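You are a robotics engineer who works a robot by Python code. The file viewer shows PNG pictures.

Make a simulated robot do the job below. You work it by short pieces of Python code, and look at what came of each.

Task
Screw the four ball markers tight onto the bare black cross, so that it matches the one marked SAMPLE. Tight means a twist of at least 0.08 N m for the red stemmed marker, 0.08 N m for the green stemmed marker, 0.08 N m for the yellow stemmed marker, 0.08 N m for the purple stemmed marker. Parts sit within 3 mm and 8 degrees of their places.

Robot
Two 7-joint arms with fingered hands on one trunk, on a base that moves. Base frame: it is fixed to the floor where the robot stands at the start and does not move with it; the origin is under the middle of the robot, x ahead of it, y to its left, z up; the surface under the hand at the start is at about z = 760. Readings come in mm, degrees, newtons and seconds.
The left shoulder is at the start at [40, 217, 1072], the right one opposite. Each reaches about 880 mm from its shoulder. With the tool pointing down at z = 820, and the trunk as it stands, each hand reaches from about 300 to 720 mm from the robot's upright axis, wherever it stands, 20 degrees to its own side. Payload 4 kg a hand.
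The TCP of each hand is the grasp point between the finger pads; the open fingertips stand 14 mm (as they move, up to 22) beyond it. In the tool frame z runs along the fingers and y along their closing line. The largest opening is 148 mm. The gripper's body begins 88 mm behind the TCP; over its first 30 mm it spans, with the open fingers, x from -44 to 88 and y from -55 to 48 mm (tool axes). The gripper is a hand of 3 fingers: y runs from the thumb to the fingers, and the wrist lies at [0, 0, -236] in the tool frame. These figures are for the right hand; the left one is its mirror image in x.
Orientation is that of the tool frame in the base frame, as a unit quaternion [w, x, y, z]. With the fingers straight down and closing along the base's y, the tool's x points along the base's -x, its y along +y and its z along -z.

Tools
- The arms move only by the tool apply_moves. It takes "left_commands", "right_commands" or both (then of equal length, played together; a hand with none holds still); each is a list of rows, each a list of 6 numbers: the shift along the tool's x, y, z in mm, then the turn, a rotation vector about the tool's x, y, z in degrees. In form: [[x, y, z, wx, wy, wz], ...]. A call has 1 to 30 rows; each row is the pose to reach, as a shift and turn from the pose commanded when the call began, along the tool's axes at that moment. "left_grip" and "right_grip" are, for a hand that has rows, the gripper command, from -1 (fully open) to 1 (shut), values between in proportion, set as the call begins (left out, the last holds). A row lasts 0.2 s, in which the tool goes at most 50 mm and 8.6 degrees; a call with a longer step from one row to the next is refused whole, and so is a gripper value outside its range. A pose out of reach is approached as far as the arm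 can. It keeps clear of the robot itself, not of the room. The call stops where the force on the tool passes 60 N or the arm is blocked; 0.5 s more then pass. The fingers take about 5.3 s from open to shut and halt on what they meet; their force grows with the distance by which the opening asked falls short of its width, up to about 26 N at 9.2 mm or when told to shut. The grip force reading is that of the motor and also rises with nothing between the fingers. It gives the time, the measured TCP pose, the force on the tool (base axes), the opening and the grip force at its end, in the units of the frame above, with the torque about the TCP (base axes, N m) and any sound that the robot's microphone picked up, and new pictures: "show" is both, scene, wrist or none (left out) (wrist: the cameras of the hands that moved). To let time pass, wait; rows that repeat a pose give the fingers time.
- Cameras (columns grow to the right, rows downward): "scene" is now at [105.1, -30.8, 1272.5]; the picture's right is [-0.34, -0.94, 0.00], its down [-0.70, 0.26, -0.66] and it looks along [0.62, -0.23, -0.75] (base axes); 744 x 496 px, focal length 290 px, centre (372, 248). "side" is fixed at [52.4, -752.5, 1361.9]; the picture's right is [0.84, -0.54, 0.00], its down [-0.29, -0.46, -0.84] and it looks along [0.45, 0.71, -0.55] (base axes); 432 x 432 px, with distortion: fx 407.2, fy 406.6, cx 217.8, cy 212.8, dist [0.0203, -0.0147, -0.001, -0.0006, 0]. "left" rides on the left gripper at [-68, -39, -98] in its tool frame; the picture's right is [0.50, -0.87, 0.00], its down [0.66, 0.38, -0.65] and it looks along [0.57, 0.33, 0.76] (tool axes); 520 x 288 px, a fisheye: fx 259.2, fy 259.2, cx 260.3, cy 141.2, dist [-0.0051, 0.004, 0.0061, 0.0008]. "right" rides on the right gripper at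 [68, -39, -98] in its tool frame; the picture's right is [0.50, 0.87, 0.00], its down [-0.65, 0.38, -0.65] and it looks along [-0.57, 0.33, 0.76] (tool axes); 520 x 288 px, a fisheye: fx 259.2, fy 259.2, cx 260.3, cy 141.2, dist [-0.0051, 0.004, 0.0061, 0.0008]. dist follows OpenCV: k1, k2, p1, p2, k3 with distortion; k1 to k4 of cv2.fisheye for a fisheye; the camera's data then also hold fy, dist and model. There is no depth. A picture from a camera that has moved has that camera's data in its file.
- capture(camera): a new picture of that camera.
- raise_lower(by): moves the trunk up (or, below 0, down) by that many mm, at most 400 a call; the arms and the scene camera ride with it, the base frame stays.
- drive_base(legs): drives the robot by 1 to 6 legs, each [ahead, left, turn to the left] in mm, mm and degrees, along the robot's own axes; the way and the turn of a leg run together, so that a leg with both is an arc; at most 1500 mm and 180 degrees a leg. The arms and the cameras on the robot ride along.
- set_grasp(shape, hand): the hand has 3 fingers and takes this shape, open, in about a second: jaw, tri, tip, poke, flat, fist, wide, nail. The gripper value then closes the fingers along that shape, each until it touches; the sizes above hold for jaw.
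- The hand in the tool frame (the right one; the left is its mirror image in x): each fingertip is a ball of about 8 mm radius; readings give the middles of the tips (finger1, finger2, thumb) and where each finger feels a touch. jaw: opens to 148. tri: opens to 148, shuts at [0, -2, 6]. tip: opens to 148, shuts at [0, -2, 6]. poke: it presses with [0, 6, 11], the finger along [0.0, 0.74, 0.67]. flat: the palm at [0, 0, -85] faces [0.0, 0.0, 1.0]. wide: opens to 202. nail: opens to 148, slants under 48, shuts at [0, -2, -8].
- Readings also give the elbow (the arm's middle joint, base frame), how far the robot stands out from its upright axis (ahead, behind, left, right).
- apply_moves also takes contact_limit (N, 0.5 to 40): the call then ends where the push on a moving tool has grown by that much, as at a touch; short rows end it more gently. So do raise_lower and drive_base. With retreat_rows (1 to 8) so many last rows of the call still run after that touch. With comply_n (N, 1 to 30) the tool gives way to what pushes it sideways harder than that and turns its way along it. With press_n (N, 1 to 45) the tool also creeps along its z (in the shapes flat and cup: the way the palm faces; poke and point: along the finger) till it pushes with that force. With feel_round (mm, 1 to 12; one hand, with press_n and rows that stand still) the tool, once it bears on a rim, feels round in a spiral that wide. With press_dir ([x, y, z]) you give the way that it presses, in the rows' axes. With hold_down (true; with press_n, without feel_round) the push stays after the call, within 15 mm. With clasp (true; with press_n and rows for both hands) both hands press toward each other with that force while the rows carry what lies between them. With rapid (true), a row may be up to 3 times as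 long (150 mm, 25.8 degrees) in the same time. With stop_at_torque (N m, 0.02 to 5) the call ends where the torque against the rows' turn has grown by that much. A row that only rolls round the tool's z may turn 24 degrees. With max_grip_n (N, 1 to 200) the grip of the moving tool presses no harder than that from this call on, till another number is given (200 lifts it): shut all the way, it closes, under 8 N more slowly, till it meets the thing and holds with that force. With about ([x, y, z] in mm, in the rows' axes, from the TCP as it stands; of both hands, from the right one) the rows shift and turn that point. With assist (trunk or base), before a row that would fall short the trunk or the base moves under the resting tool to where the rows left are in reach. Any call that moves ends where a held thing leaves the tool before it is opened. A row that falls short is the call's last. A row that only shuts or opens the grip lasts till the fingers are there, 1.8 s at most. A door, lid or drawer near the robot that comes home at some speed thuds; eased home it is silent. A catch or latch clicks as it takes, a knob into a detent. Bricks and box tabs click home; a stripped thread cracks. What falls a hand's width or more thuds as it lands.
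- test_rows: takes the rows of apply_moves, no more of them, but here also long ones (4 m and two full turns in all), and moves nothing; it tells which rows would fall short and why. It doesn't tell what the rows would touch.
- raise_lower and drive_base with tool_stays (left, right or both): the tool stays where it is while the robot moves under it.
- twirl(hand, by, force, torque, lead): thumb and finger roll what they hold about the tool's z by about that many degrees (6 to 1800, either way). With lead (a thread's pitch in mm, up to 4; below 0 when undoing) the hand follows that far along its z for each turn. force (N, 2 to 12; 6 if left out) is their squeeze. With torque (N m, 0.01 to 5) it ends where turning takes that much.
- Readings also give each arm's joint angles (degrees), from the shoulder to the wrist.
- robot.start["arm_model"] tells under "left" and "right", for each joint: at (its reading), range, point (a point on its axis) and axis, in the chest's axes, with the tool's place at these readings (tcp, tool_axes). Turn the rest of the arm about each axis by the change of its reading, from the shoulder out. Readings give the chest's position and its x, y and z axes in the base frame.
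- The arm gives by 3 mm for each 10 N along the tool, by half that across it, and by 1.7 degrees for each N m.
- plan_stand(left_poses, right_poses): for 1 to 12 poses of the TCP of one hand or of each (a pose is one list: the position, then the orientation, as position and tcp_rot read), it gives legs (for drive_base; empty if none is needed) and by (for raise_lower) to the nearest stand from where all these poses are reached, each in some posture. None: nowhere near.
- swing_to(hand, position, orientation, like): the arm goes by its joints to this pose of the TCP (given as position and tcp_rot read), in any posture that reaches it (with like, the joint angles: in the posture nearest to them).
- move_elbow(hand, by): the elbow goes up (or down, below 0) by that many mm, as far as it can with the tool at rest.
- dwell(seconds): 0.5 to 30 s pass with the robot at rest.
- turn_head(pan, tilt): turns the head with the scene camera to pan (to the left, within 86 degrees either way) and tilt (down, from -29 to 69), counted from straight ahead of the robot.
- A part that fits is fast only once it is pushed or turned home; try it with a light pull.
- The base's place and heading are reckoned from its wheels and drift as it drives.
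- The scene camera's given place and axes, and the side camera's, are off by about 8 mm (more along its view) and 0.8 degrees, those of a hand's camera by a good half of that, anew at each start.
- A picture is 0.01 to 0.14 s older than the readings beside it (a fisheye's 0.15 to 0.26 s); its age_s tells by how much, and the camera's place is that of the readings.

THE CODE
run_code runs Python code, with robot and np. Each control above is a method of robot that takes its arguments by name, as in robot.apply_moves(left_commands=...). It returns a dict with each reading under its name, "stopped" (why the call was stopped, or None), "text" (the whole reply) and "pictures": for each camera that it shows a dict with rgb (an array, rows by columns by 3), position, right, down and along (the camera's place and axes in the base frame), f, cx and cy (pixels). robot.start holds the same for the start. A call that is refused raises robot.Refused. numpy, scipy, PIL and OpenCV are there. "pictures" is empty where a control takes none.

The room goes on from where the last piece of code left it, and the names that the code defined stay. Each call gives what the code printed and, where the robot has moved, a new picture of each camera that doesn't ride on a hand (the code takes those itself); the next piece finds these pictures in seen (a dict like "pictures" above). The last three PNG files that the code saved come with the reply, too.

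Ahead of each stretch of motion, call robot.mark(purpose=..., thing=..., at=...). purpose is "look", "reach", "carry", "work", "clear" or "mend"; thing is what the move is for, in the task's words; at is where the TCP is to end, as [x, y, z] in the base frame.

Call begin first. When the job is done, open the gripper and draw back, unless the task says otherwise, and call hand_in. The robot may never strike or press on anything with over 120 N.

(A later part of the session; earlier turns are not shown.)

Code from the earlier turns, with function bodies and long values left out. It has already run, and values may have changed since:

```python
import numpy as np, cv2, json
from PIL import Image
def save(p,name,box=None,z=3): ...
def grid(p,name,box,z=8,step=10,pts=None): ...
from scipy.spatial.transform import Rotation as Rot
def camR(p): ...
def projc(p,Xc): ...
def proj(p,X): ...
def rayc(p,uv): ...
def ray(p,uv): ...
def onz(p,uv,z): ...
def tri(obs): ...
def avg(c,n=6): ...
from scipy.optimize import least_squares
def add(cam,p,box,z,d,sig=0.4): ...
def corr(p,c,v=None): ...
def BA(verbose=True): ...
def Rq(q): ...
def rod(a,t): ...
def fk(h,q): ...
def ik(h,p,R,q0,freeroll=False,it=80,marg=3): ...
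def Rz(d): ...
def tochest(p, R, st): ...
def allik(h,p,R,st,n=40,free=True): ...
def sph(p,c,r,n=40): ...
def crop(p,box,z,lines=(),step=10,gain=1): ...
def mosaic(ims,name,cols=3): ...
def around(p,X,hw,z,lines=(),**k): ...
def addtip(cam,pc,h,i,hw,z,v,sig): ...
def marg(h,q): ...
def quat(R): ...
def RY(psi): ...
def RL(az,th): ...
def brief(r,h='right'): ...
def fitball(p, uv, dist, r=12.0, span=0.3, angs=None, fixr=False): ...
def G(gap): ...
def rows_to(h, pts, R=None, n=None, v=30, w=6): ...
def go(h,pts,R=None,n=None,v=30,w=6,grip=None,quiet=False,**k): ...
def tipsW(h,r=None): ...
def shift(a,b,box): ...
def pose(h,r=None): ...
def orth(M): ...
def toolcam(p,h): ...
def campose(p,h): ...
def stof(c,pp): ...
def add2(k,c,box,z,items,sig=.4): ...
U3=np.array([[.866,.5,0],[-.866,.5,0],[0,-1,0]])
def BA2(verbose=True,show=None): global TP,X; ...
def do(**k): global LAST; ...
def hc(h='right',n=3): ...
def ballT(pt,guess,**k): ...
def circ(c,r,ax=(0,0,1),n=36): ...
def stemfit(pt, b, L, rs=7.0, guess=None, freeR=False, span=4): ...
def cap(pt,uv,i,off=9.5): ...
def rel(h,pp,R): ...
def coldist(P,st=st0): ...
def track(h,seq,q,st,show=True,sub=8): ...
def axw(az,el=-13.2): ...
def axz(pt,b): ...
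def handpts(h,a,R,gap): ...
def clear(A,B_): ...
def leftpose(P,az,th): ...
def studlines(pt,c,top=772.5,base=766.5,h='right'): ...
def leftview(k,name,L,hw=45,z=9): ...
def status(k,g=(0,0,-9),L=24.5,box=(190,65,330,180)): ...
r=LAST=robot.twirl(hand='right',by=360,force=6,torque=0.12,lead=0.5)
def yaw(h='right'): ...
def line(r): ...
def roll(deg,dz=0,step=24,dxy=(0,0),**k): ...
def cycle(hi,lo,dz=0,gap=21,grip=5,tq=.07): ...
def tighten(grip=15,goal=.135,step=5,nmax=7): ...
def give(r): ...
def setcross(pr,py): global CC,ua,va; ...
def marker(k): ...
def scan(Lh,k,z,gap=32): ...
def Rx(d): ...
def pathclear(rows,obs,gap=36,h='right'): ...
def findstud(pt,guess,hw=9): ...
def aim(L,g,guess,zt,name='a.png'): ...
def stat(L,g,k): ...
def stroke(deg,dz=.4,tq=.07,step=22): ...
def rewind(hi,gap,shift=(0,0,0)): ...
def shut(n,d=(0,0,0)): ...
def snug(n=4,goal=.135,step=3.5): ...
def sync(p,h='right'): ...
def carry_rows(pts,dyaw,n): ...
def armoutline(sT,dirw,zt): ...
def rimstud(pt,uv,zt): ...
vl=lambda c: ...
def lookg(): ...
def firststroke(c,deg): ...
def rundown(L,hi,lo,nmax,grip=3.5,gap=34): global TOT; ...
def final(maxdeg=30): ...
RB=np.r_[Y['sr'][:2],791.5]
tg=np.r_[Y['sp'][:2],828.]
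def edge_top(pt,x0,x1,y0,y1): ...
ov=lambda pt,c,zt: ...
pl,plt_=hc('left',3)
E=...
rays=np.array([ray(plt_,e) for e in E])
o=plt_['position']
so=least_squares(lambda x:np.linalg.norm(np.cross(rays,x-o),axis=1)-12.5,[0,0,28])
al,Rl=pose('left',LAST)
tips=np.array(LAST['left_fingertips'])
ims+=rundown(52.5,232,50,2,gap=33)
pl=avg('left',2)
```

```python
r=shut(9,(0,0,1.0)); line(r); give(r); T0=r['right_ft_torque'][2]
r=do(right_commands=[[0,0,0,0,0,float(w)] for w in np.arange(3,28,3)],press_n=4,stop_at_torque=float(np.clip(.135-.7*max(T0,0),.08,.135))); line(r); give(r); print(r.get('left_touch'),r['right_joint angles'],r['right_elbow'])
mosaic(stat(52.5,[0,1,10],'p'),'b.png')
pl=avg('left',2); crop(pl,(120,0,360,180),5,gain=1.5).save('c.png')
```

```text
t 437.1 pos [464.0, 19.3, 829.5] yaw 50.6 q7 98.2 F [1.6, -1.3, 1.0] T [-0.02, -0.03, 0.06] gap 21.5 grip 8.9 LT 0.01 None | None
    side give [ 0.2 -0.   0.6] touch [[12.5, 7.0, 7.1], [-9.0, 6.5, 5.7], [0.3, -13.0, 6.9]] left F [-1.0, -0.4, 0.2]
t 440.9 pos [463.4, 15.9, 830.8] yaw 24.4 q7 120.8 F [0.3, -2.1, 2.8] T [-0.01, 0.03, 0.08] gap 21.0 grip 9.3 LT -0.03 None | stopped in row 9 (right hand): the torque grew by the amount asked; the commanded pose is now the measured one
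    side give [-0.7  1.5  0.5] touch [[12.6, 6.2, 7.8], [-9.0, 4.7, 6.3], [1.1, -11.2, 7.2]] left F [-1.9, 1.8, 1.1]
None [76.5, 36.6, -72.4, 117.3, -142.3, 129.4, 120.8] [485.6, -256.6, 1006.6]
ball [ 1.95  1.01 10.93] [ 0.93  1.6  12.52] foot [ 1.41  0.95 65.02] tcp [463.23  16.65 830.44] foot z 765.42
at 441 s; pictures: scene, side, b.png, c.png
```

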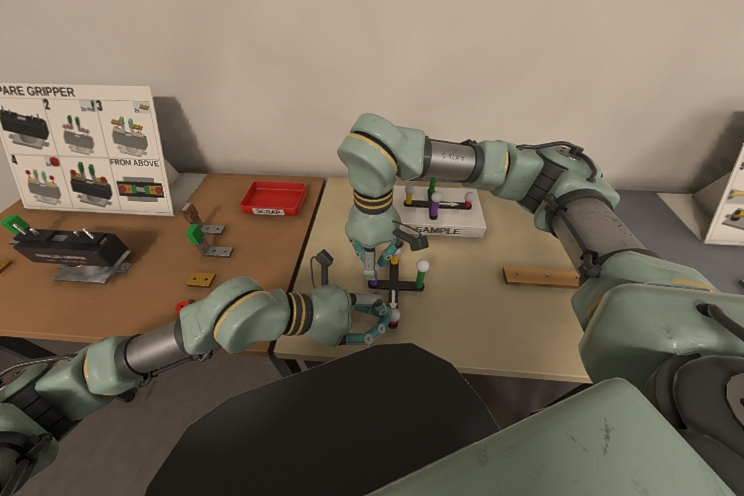

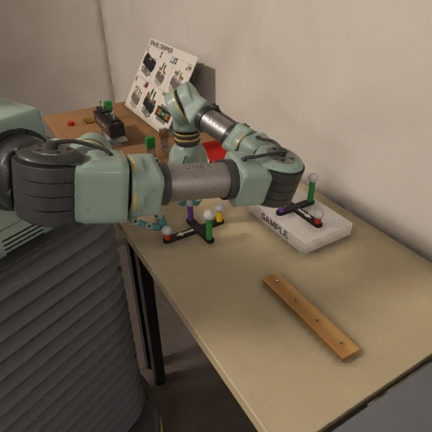

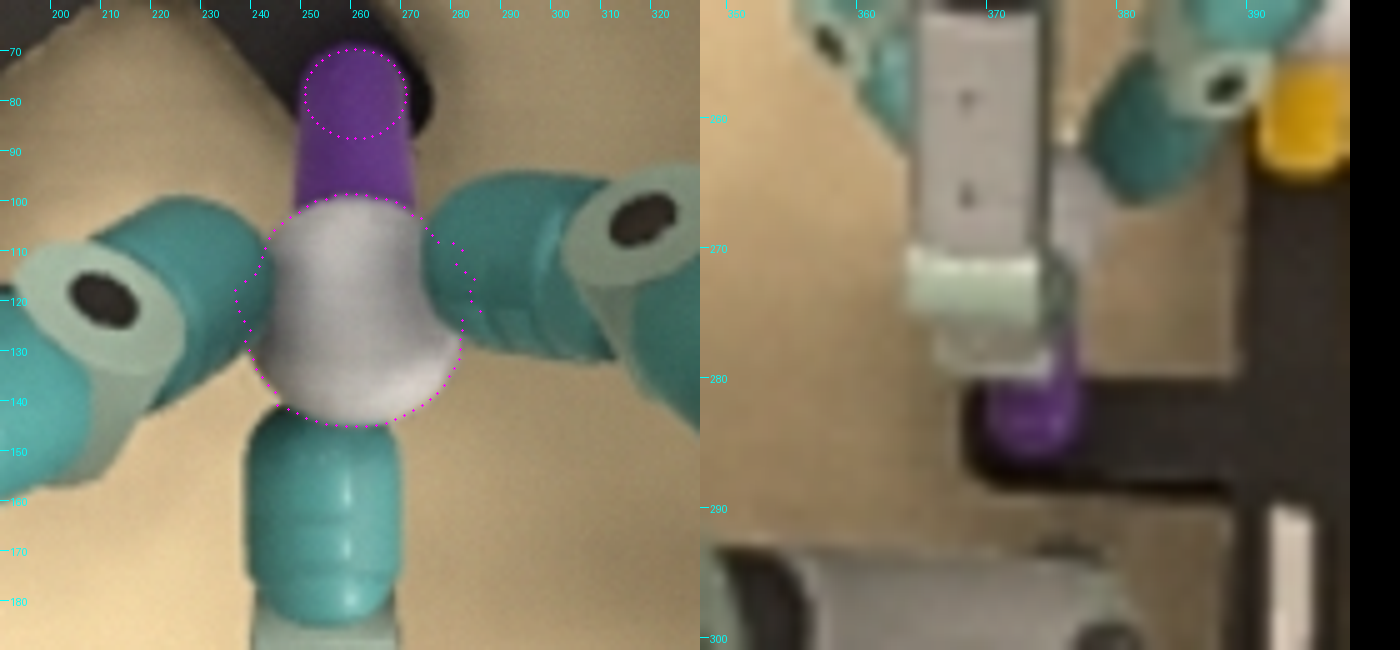

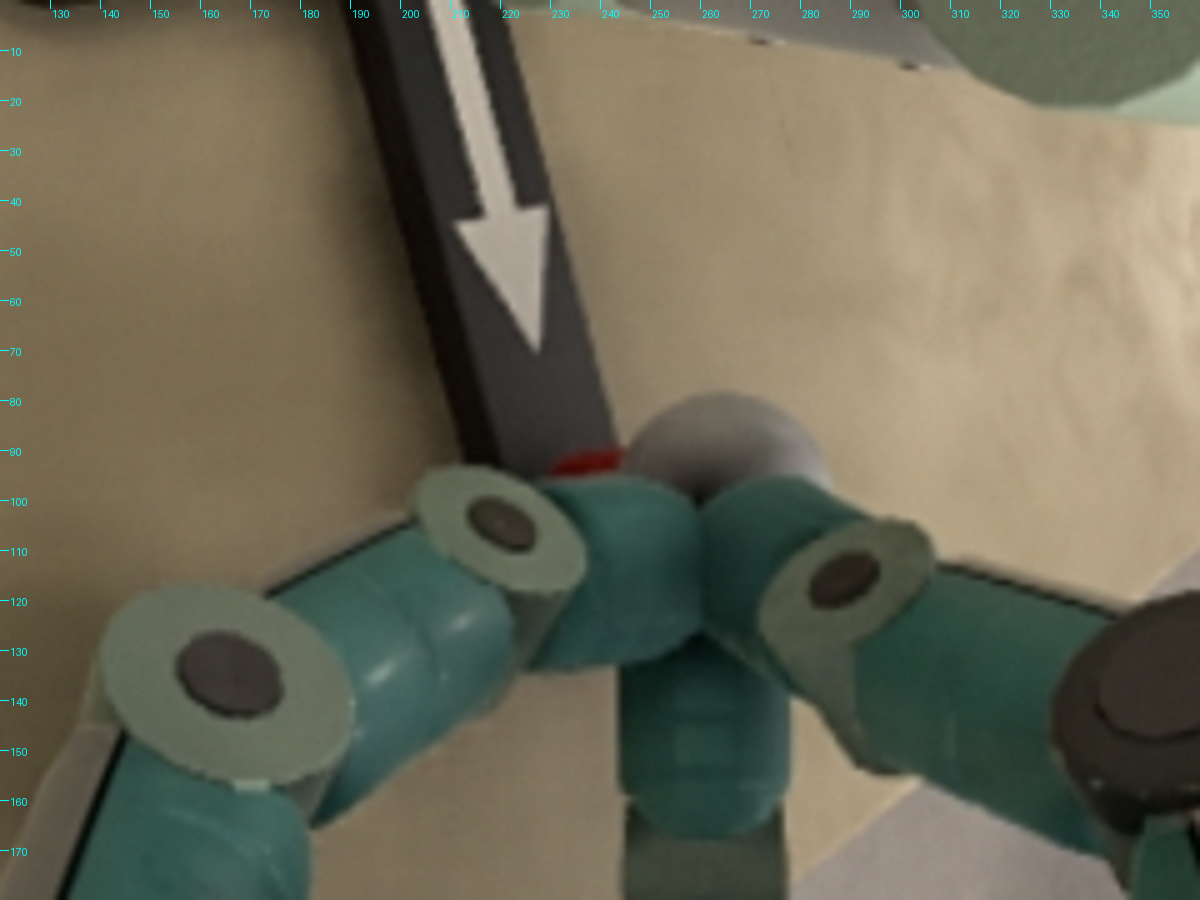

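```python
obs=[handpts('left',*pose('left',LAST),2),marker('r'),marker('y'),marker('g')]
print([(ps,[round(clear(o,handpts('right',np.r_[tg[:2],830],RY(ps),22))) for o in (obs[0],obs[3])]) for ps in (20,10,0)])
Ts=[]
for i in range(4):
    r=do(right_commands=[[0,0,.3,0,0,3.5]]); line(r); give(r); Ts.append(r['right_ft_torque'][2])
    gv=np.cross(U3,np.array(r['right_fingertips']))[:,2]
    if r['stopped'] or r.get('heard') or np.abs(gv).max()>3.5 or Ts[-1]>.17 or (len(Ts)>1 and np.mean(Ts[-2:])>=.135): break
mosaic(stat(52.5,[0,1,10],'p'),'b.png')
```

```text
[(20, [29, 36]), (10, [29, 33]), (0, [23, 32])]
t 441.5 pos [463.4, 17.1, 830.6] yaw 21.2 q7 123.3 F [0.0, -1.3, 1.4] T [0.04, 0.02, 0.13] gap 21.1 grip 9.0 LT -0.05 None | None
    side give [-0.7  0.6  0.5] touch [[13.4, 5.0, 7.1], [-9.1, 5.4, 7.3], [0.6, -11.2, 7.1]] left F [-0.2, 0.1, 1.3]
t 442.3 pos [463.5, 17.4, 830.6] yaw 17.6 q7 126.4 F [0.9, -1.8, 3.0] T [-0.01, 0.02, 0.18] gap 21.0 grip 8.3 LT 0.02 None | None
    side give [-1.4 -0.5  0.5] touch [[13.0, 5.9, 7.7], [-9.4, 6.4, 7.3], [1.1, -9.5, 7.5]] left F [0.0, 1.4, 1.5]
ball [ 1.09  1.96 12.14] [ 1.13  1.93 12.07] foot [ 1.47  1.14 64.57] tcp [463.6   16.59 832.08] foot z 767.51
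at 442 s; pictures: scene, side, b.png
```

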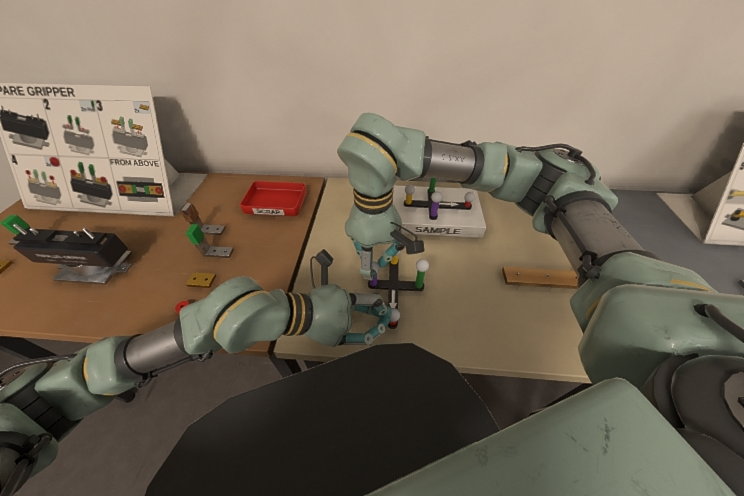

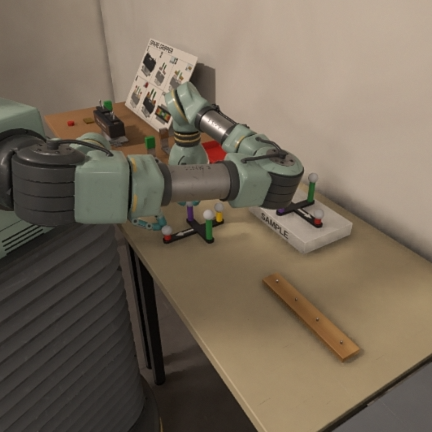

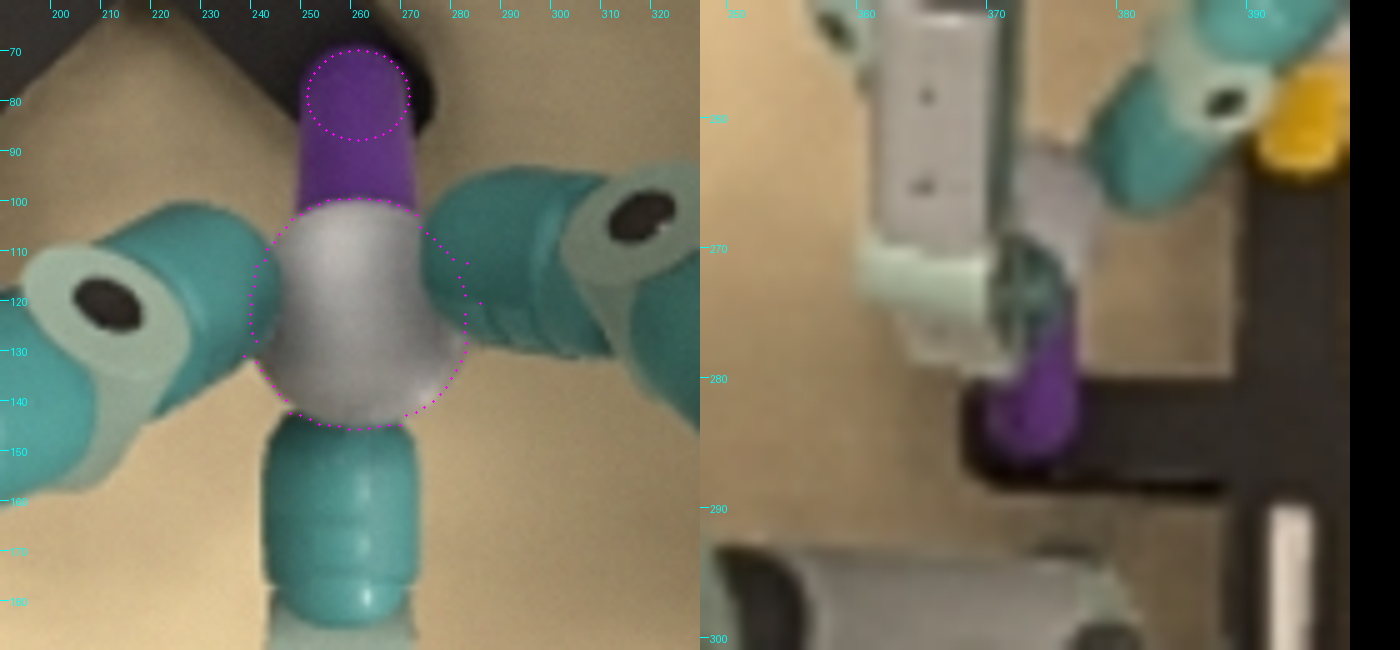

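```python
a,R=pose('right'); al,Rl=pose('left')
eR=np.array([440,-235,950.]); eL=np.array([330,170,920.])
n=14
rr=rows_to('right',[a+[0,0,45],a+[10,-25,110],[465,-130,955],eR],RY(25),n=n)
lr=rows_to('left',[al-Rl[:,2]*45,[335,110,885],eL],None,n=n)
def at(a,R,w): return a+R@np.array(w[:3]),R@Rot.from_rotvec(np.radians(w[3:])).as_matrix()
for i in range(n):
    gR=min(148,38+28*.2*(i+2)); gL=min(148,28*.2*(i+2))
    HR=handpts('right',*at(a,R,rr[i]),42); HL=handpts('left',*at(al,Rl,lr[i]),min(42,gL))
    print(at(a,R,rr[i])[0].round(0),at(al,Rl,lr[i])[0].round(0),round(gR),round(clear(HR,HL)),[round(clear(marker(k),HR)) for k in 'rygp'],round(clear(marker('r'),HL)))
print(robot.test_rows(right_commands=rr,left_commands=lr)['text'][:300])
```

```text
[464.  16. 845.] [367.   3. 812.] 49 25 [66, 41, 31, 13] 12
[464.  14. 863.] [363.  13. 819.] 55 30 [78, 52, 40, 26] 24
[466.  10. 885.] [359.  24. 827.] 60 40 [93, 68, 54, 44] 38
[469.   3. 909.] [355.  36. 835.] 66 56 [112, 87, 68, 67] 54
[471. -15. 930.] [350.  50. 845.] 72 77 [128, 107, 78, 88] 71
[471. -41. 942.] [346.  65. 855.] 77 103 [139, 115, 84, 105] 89
[469. -70. 948.] [342.  80. 865.] 83 135 [148, 123, 90, 121] 108
[ 466. -100.  950.] [339.  96. 875.] 88 173 [159, 134, 92, 138] 126
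[ 462. -129.  952.] [337. 111. 885.] 94 211 [172, 148, 97, 157] 143
[ 457. -156.  952.] [335. 126. 894.] 100 249 [187, 164, 106, 176] 160
[ 452. -181.  952.] [333. 140. 902.] 105 279 [202, 179, 119, 193] 176
[ 447. -203.  951.] [332. 152. 909.] 111 306 [214, 193, 132, 209] 189
[ 443. -221.  951.] [331. 162. 915.] 116 329 [225, 206, 144, 223] 201
[ 440. -235.  950.] [330. 170. 920.] 122 348 [233, 216, 152, 234] 210
every row is in reach
left fingertips at the last pose, as now bent (base frame): [[335.0, 172.0, 912.0], [323.0, 166.0, 912.0], [332.0, 164.0, 921.0]]
right fingertips at the last pose, as now bent (base frame): [[419.0, -234.0, 945.0], [448.0, -220.0, 945.0], [446.0, -248.0, 945.0]]
at 442 s; pictures: scene, side
```

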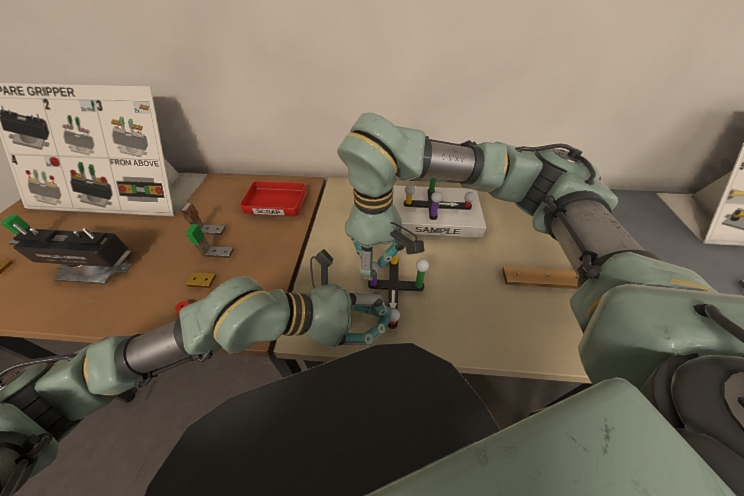

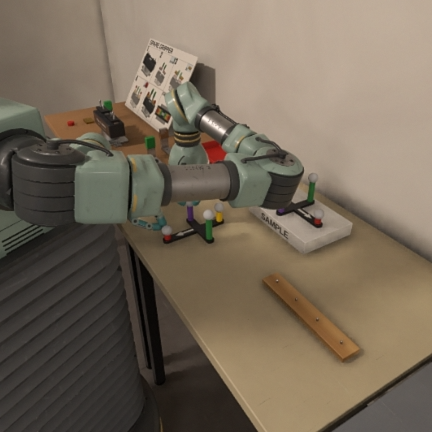

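```python
robot.mark(purpose='clear',thing='purple stemmed marker',at=[float(v) for v in eR])
r=do(right_commands=[[0]*6],right_grip=G(38)); line(r)
r=do(right_commands=rr,left_commands=lr,right_grip=G(110),left_grip=G(80)); brief(r); brief(r,'left')
S=corr(avg('scene',6),'scene'); D=avg('side',6); pr=avg('right',4); pl=avg('left',4)
mosaic([crop(S,(345,150,495,340),5,gain=1.3),crop(D,(150,155,340,270),6,gain=1.5)],'a.png')
Image.fromarray(np.uint8(np.clip(np.vstack([pr['rgb'],pl['rgb']])*1.4,0,255))).resize((1040,1152)).save('b.png')
```

```text
t 443.8 pos [463.5, 17.6, 830.2] yaw 17.2 q7 126.6 F [0.05, -0.71, 1.2] T [-0.02, 0.02, 0.0] gap 39.4 grip 0.1 LT -0.02 None | None
t 447.1 stopped None
  right position [440.7, -234.1, 949.3]
  right tcp_rot [0.003, -0.214, 0.977, 0.002]
  right wrist_force [0.2, -0.3, -0.2]
  right ft_torque [0.0, -0.04, -0.02]
  right finger_gap 108.9
  right grip_force 0.0
  right fingertips [[54.7, 30.8, 6.4], [-54.8, 31.2, 6.0], [-0.5, -63.8, 6.2]]
  right joint angles [93.8, 79.3, -68.0, 131.5, -124.8, 138.4, 91.0]
   {"left joints allow a turn about the tool's z of": [130.0, -210.0], "right joints allow a turn about the tool's z of": [100.0, -270.0], 'robot x, y, heading': [6.6, -16.7, 23.4], 'chest position': [10.0, -14.0, 1071.1]}
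t 447.1 stopped None
  left position [326.5, 172.4, 918.4]
  left tcp_rot [0.097, -0.185, 0.861, -0.465]
  left wrist_force [-0.1, -0.1, 0.6]
  left ft_torque [0.04, 0.01, 0.01]
  left finger_gap 79.9
  left grip_force 0.0
  left fingertips [[-41.6, 23.6, 6.1], [40.7, 23.7, 5.7], [-0.4, -47.4, 7.3]]
  left joint angles [64.8, 53.3, -62.4, 132.3, -96.3, 58.8, -34.2]
   {"left joints allow a turn about the tool's z of": [130.0, -210.0], "right joints allow a turn about the tool's z of": [100.0, -270.0], 'robot x, y, heading': [6.6, -16.7, 23.4], 'chest position': [10.0, -14.0, 1071.1]}
at 447 s; pictures: scene, side, b.png
```

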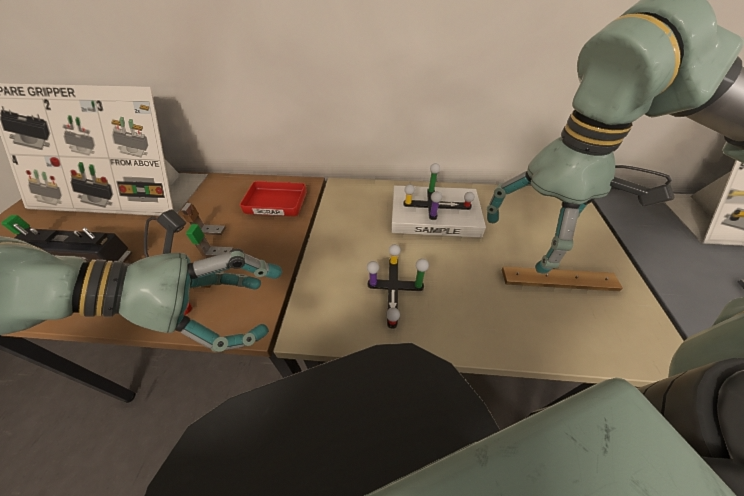

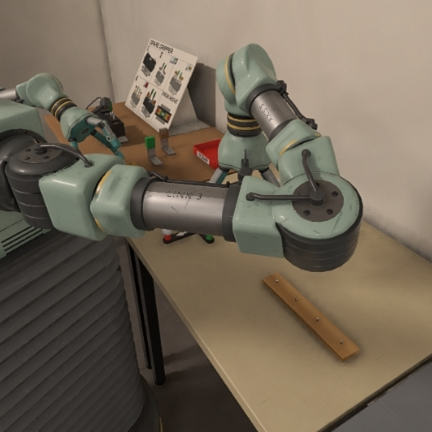

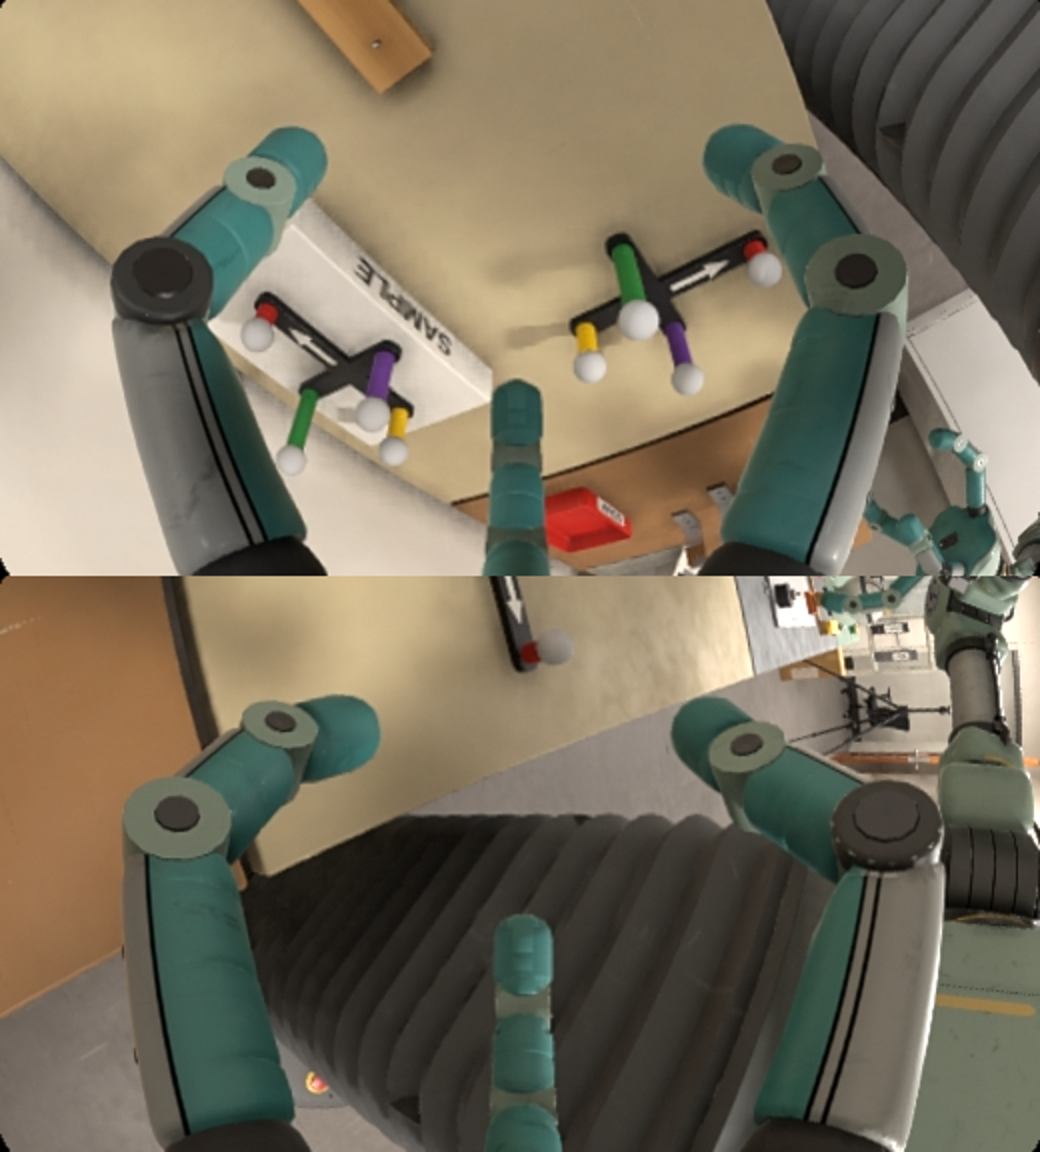

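```python
PR=corr(pr,'right')
gs={'built':{'r':((393.3,314.5),(382.5,134.5)),'y':((395,250),(295,183)),'g':((423,266),(319.3,160)),'p':((373.3,268),(343.7,189.3))},
    'sample':{'r':((469.5,197),(129,166.7)),'y':((409.5,190),(197,225.7)),'g':((434.5,168.3),(145.7,229.7)),'p':((435.5,197.5),(186,207.3))}}
def tri(ps,us):
    A=np.zeros((3,3));bv=np.zeros(3)
    for p_,u in zip(ps,us):
        d=ray(p_,np.array(u,float));d/=np.linalg.norm(d);M=np.eye(3)-np.outer(d,d);A+=M;bv+=M@np.array(p_['position'])
    return np.linalg.solve(A,bv)
out={};E1=[];E2=[]
for nm,g in gs.items():
    P=[]
    for k,(u1,u2) in g.items():
        w=tri([S,PR],[u1,u2])
        v1,_,e1=fitball(S,np.array(u1,float),np.linalg.norm(w-S['position']),12.5,span=.3); v2,_,e2=fitball(PR,np.array(u2,float),np.linalg.norm(w-PR['position']),12.5,span=.3)
        w=tri([S,PR],[v1,v2]);P.append(w);E1.append(e1);E2.append(e2);print(nm,k,w)
    out[nm]=np.array(P)
A_=out['built']-out['built'].mean(0);B_=out['sample']-out['sample'].mean(0)
Rr,_=Rot.align_vectors(A_,B_); print(np.degrees(Rr.as_rotvec()),np.linalg.norm(Rr.apply(B_)-A_,axis=1))
d=out['built'][1]-out['built'][0]; print('heading',np.degrees(np.arctan2(d[1],d[0])))
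crop(S,(345,150,495,340),6,gain=1.3).save('a.png'); crop(PR,(270,100,405,210),8,gain=1.7).save('b.png')
```

```text
built r [374.47 -24.64 789.64]
built y [521.09 -26.26 802.74]
built g [459.55 -78.07 831.25]
built p [460.61  16.71 817.25]
sample r [ 689.08 -206.88  820.27]
sample y [692.19 -58.48 835.39]
sample g [ 745.45 -120.64  862.5 ]
sample p [ 648.26 -117.62  849.39]
[ -1.05  -0.23 -89.35] [1.79 0.57 1.43 1.48]
heading -0.6328120567086037
at 447 s; pictures: a.png, b.png
```

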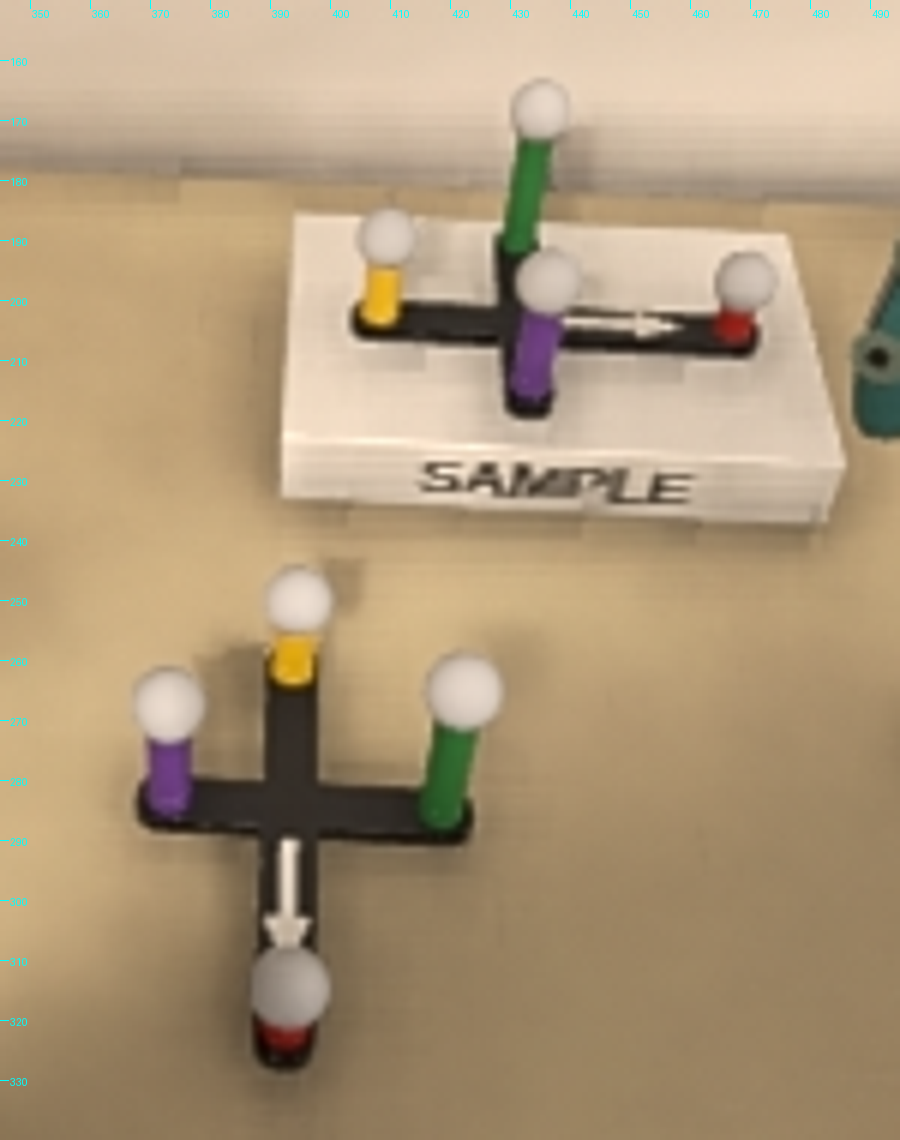

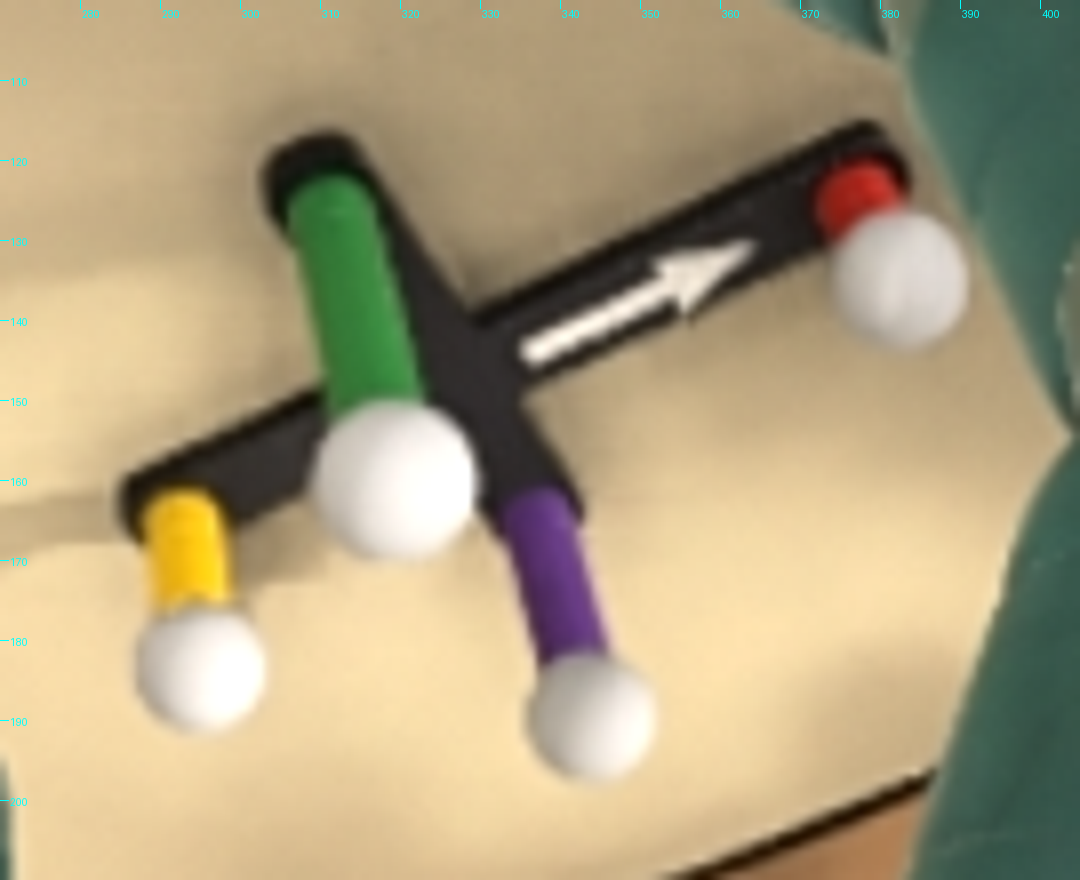

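Request:
hand_in()

```text
Handed in.
```

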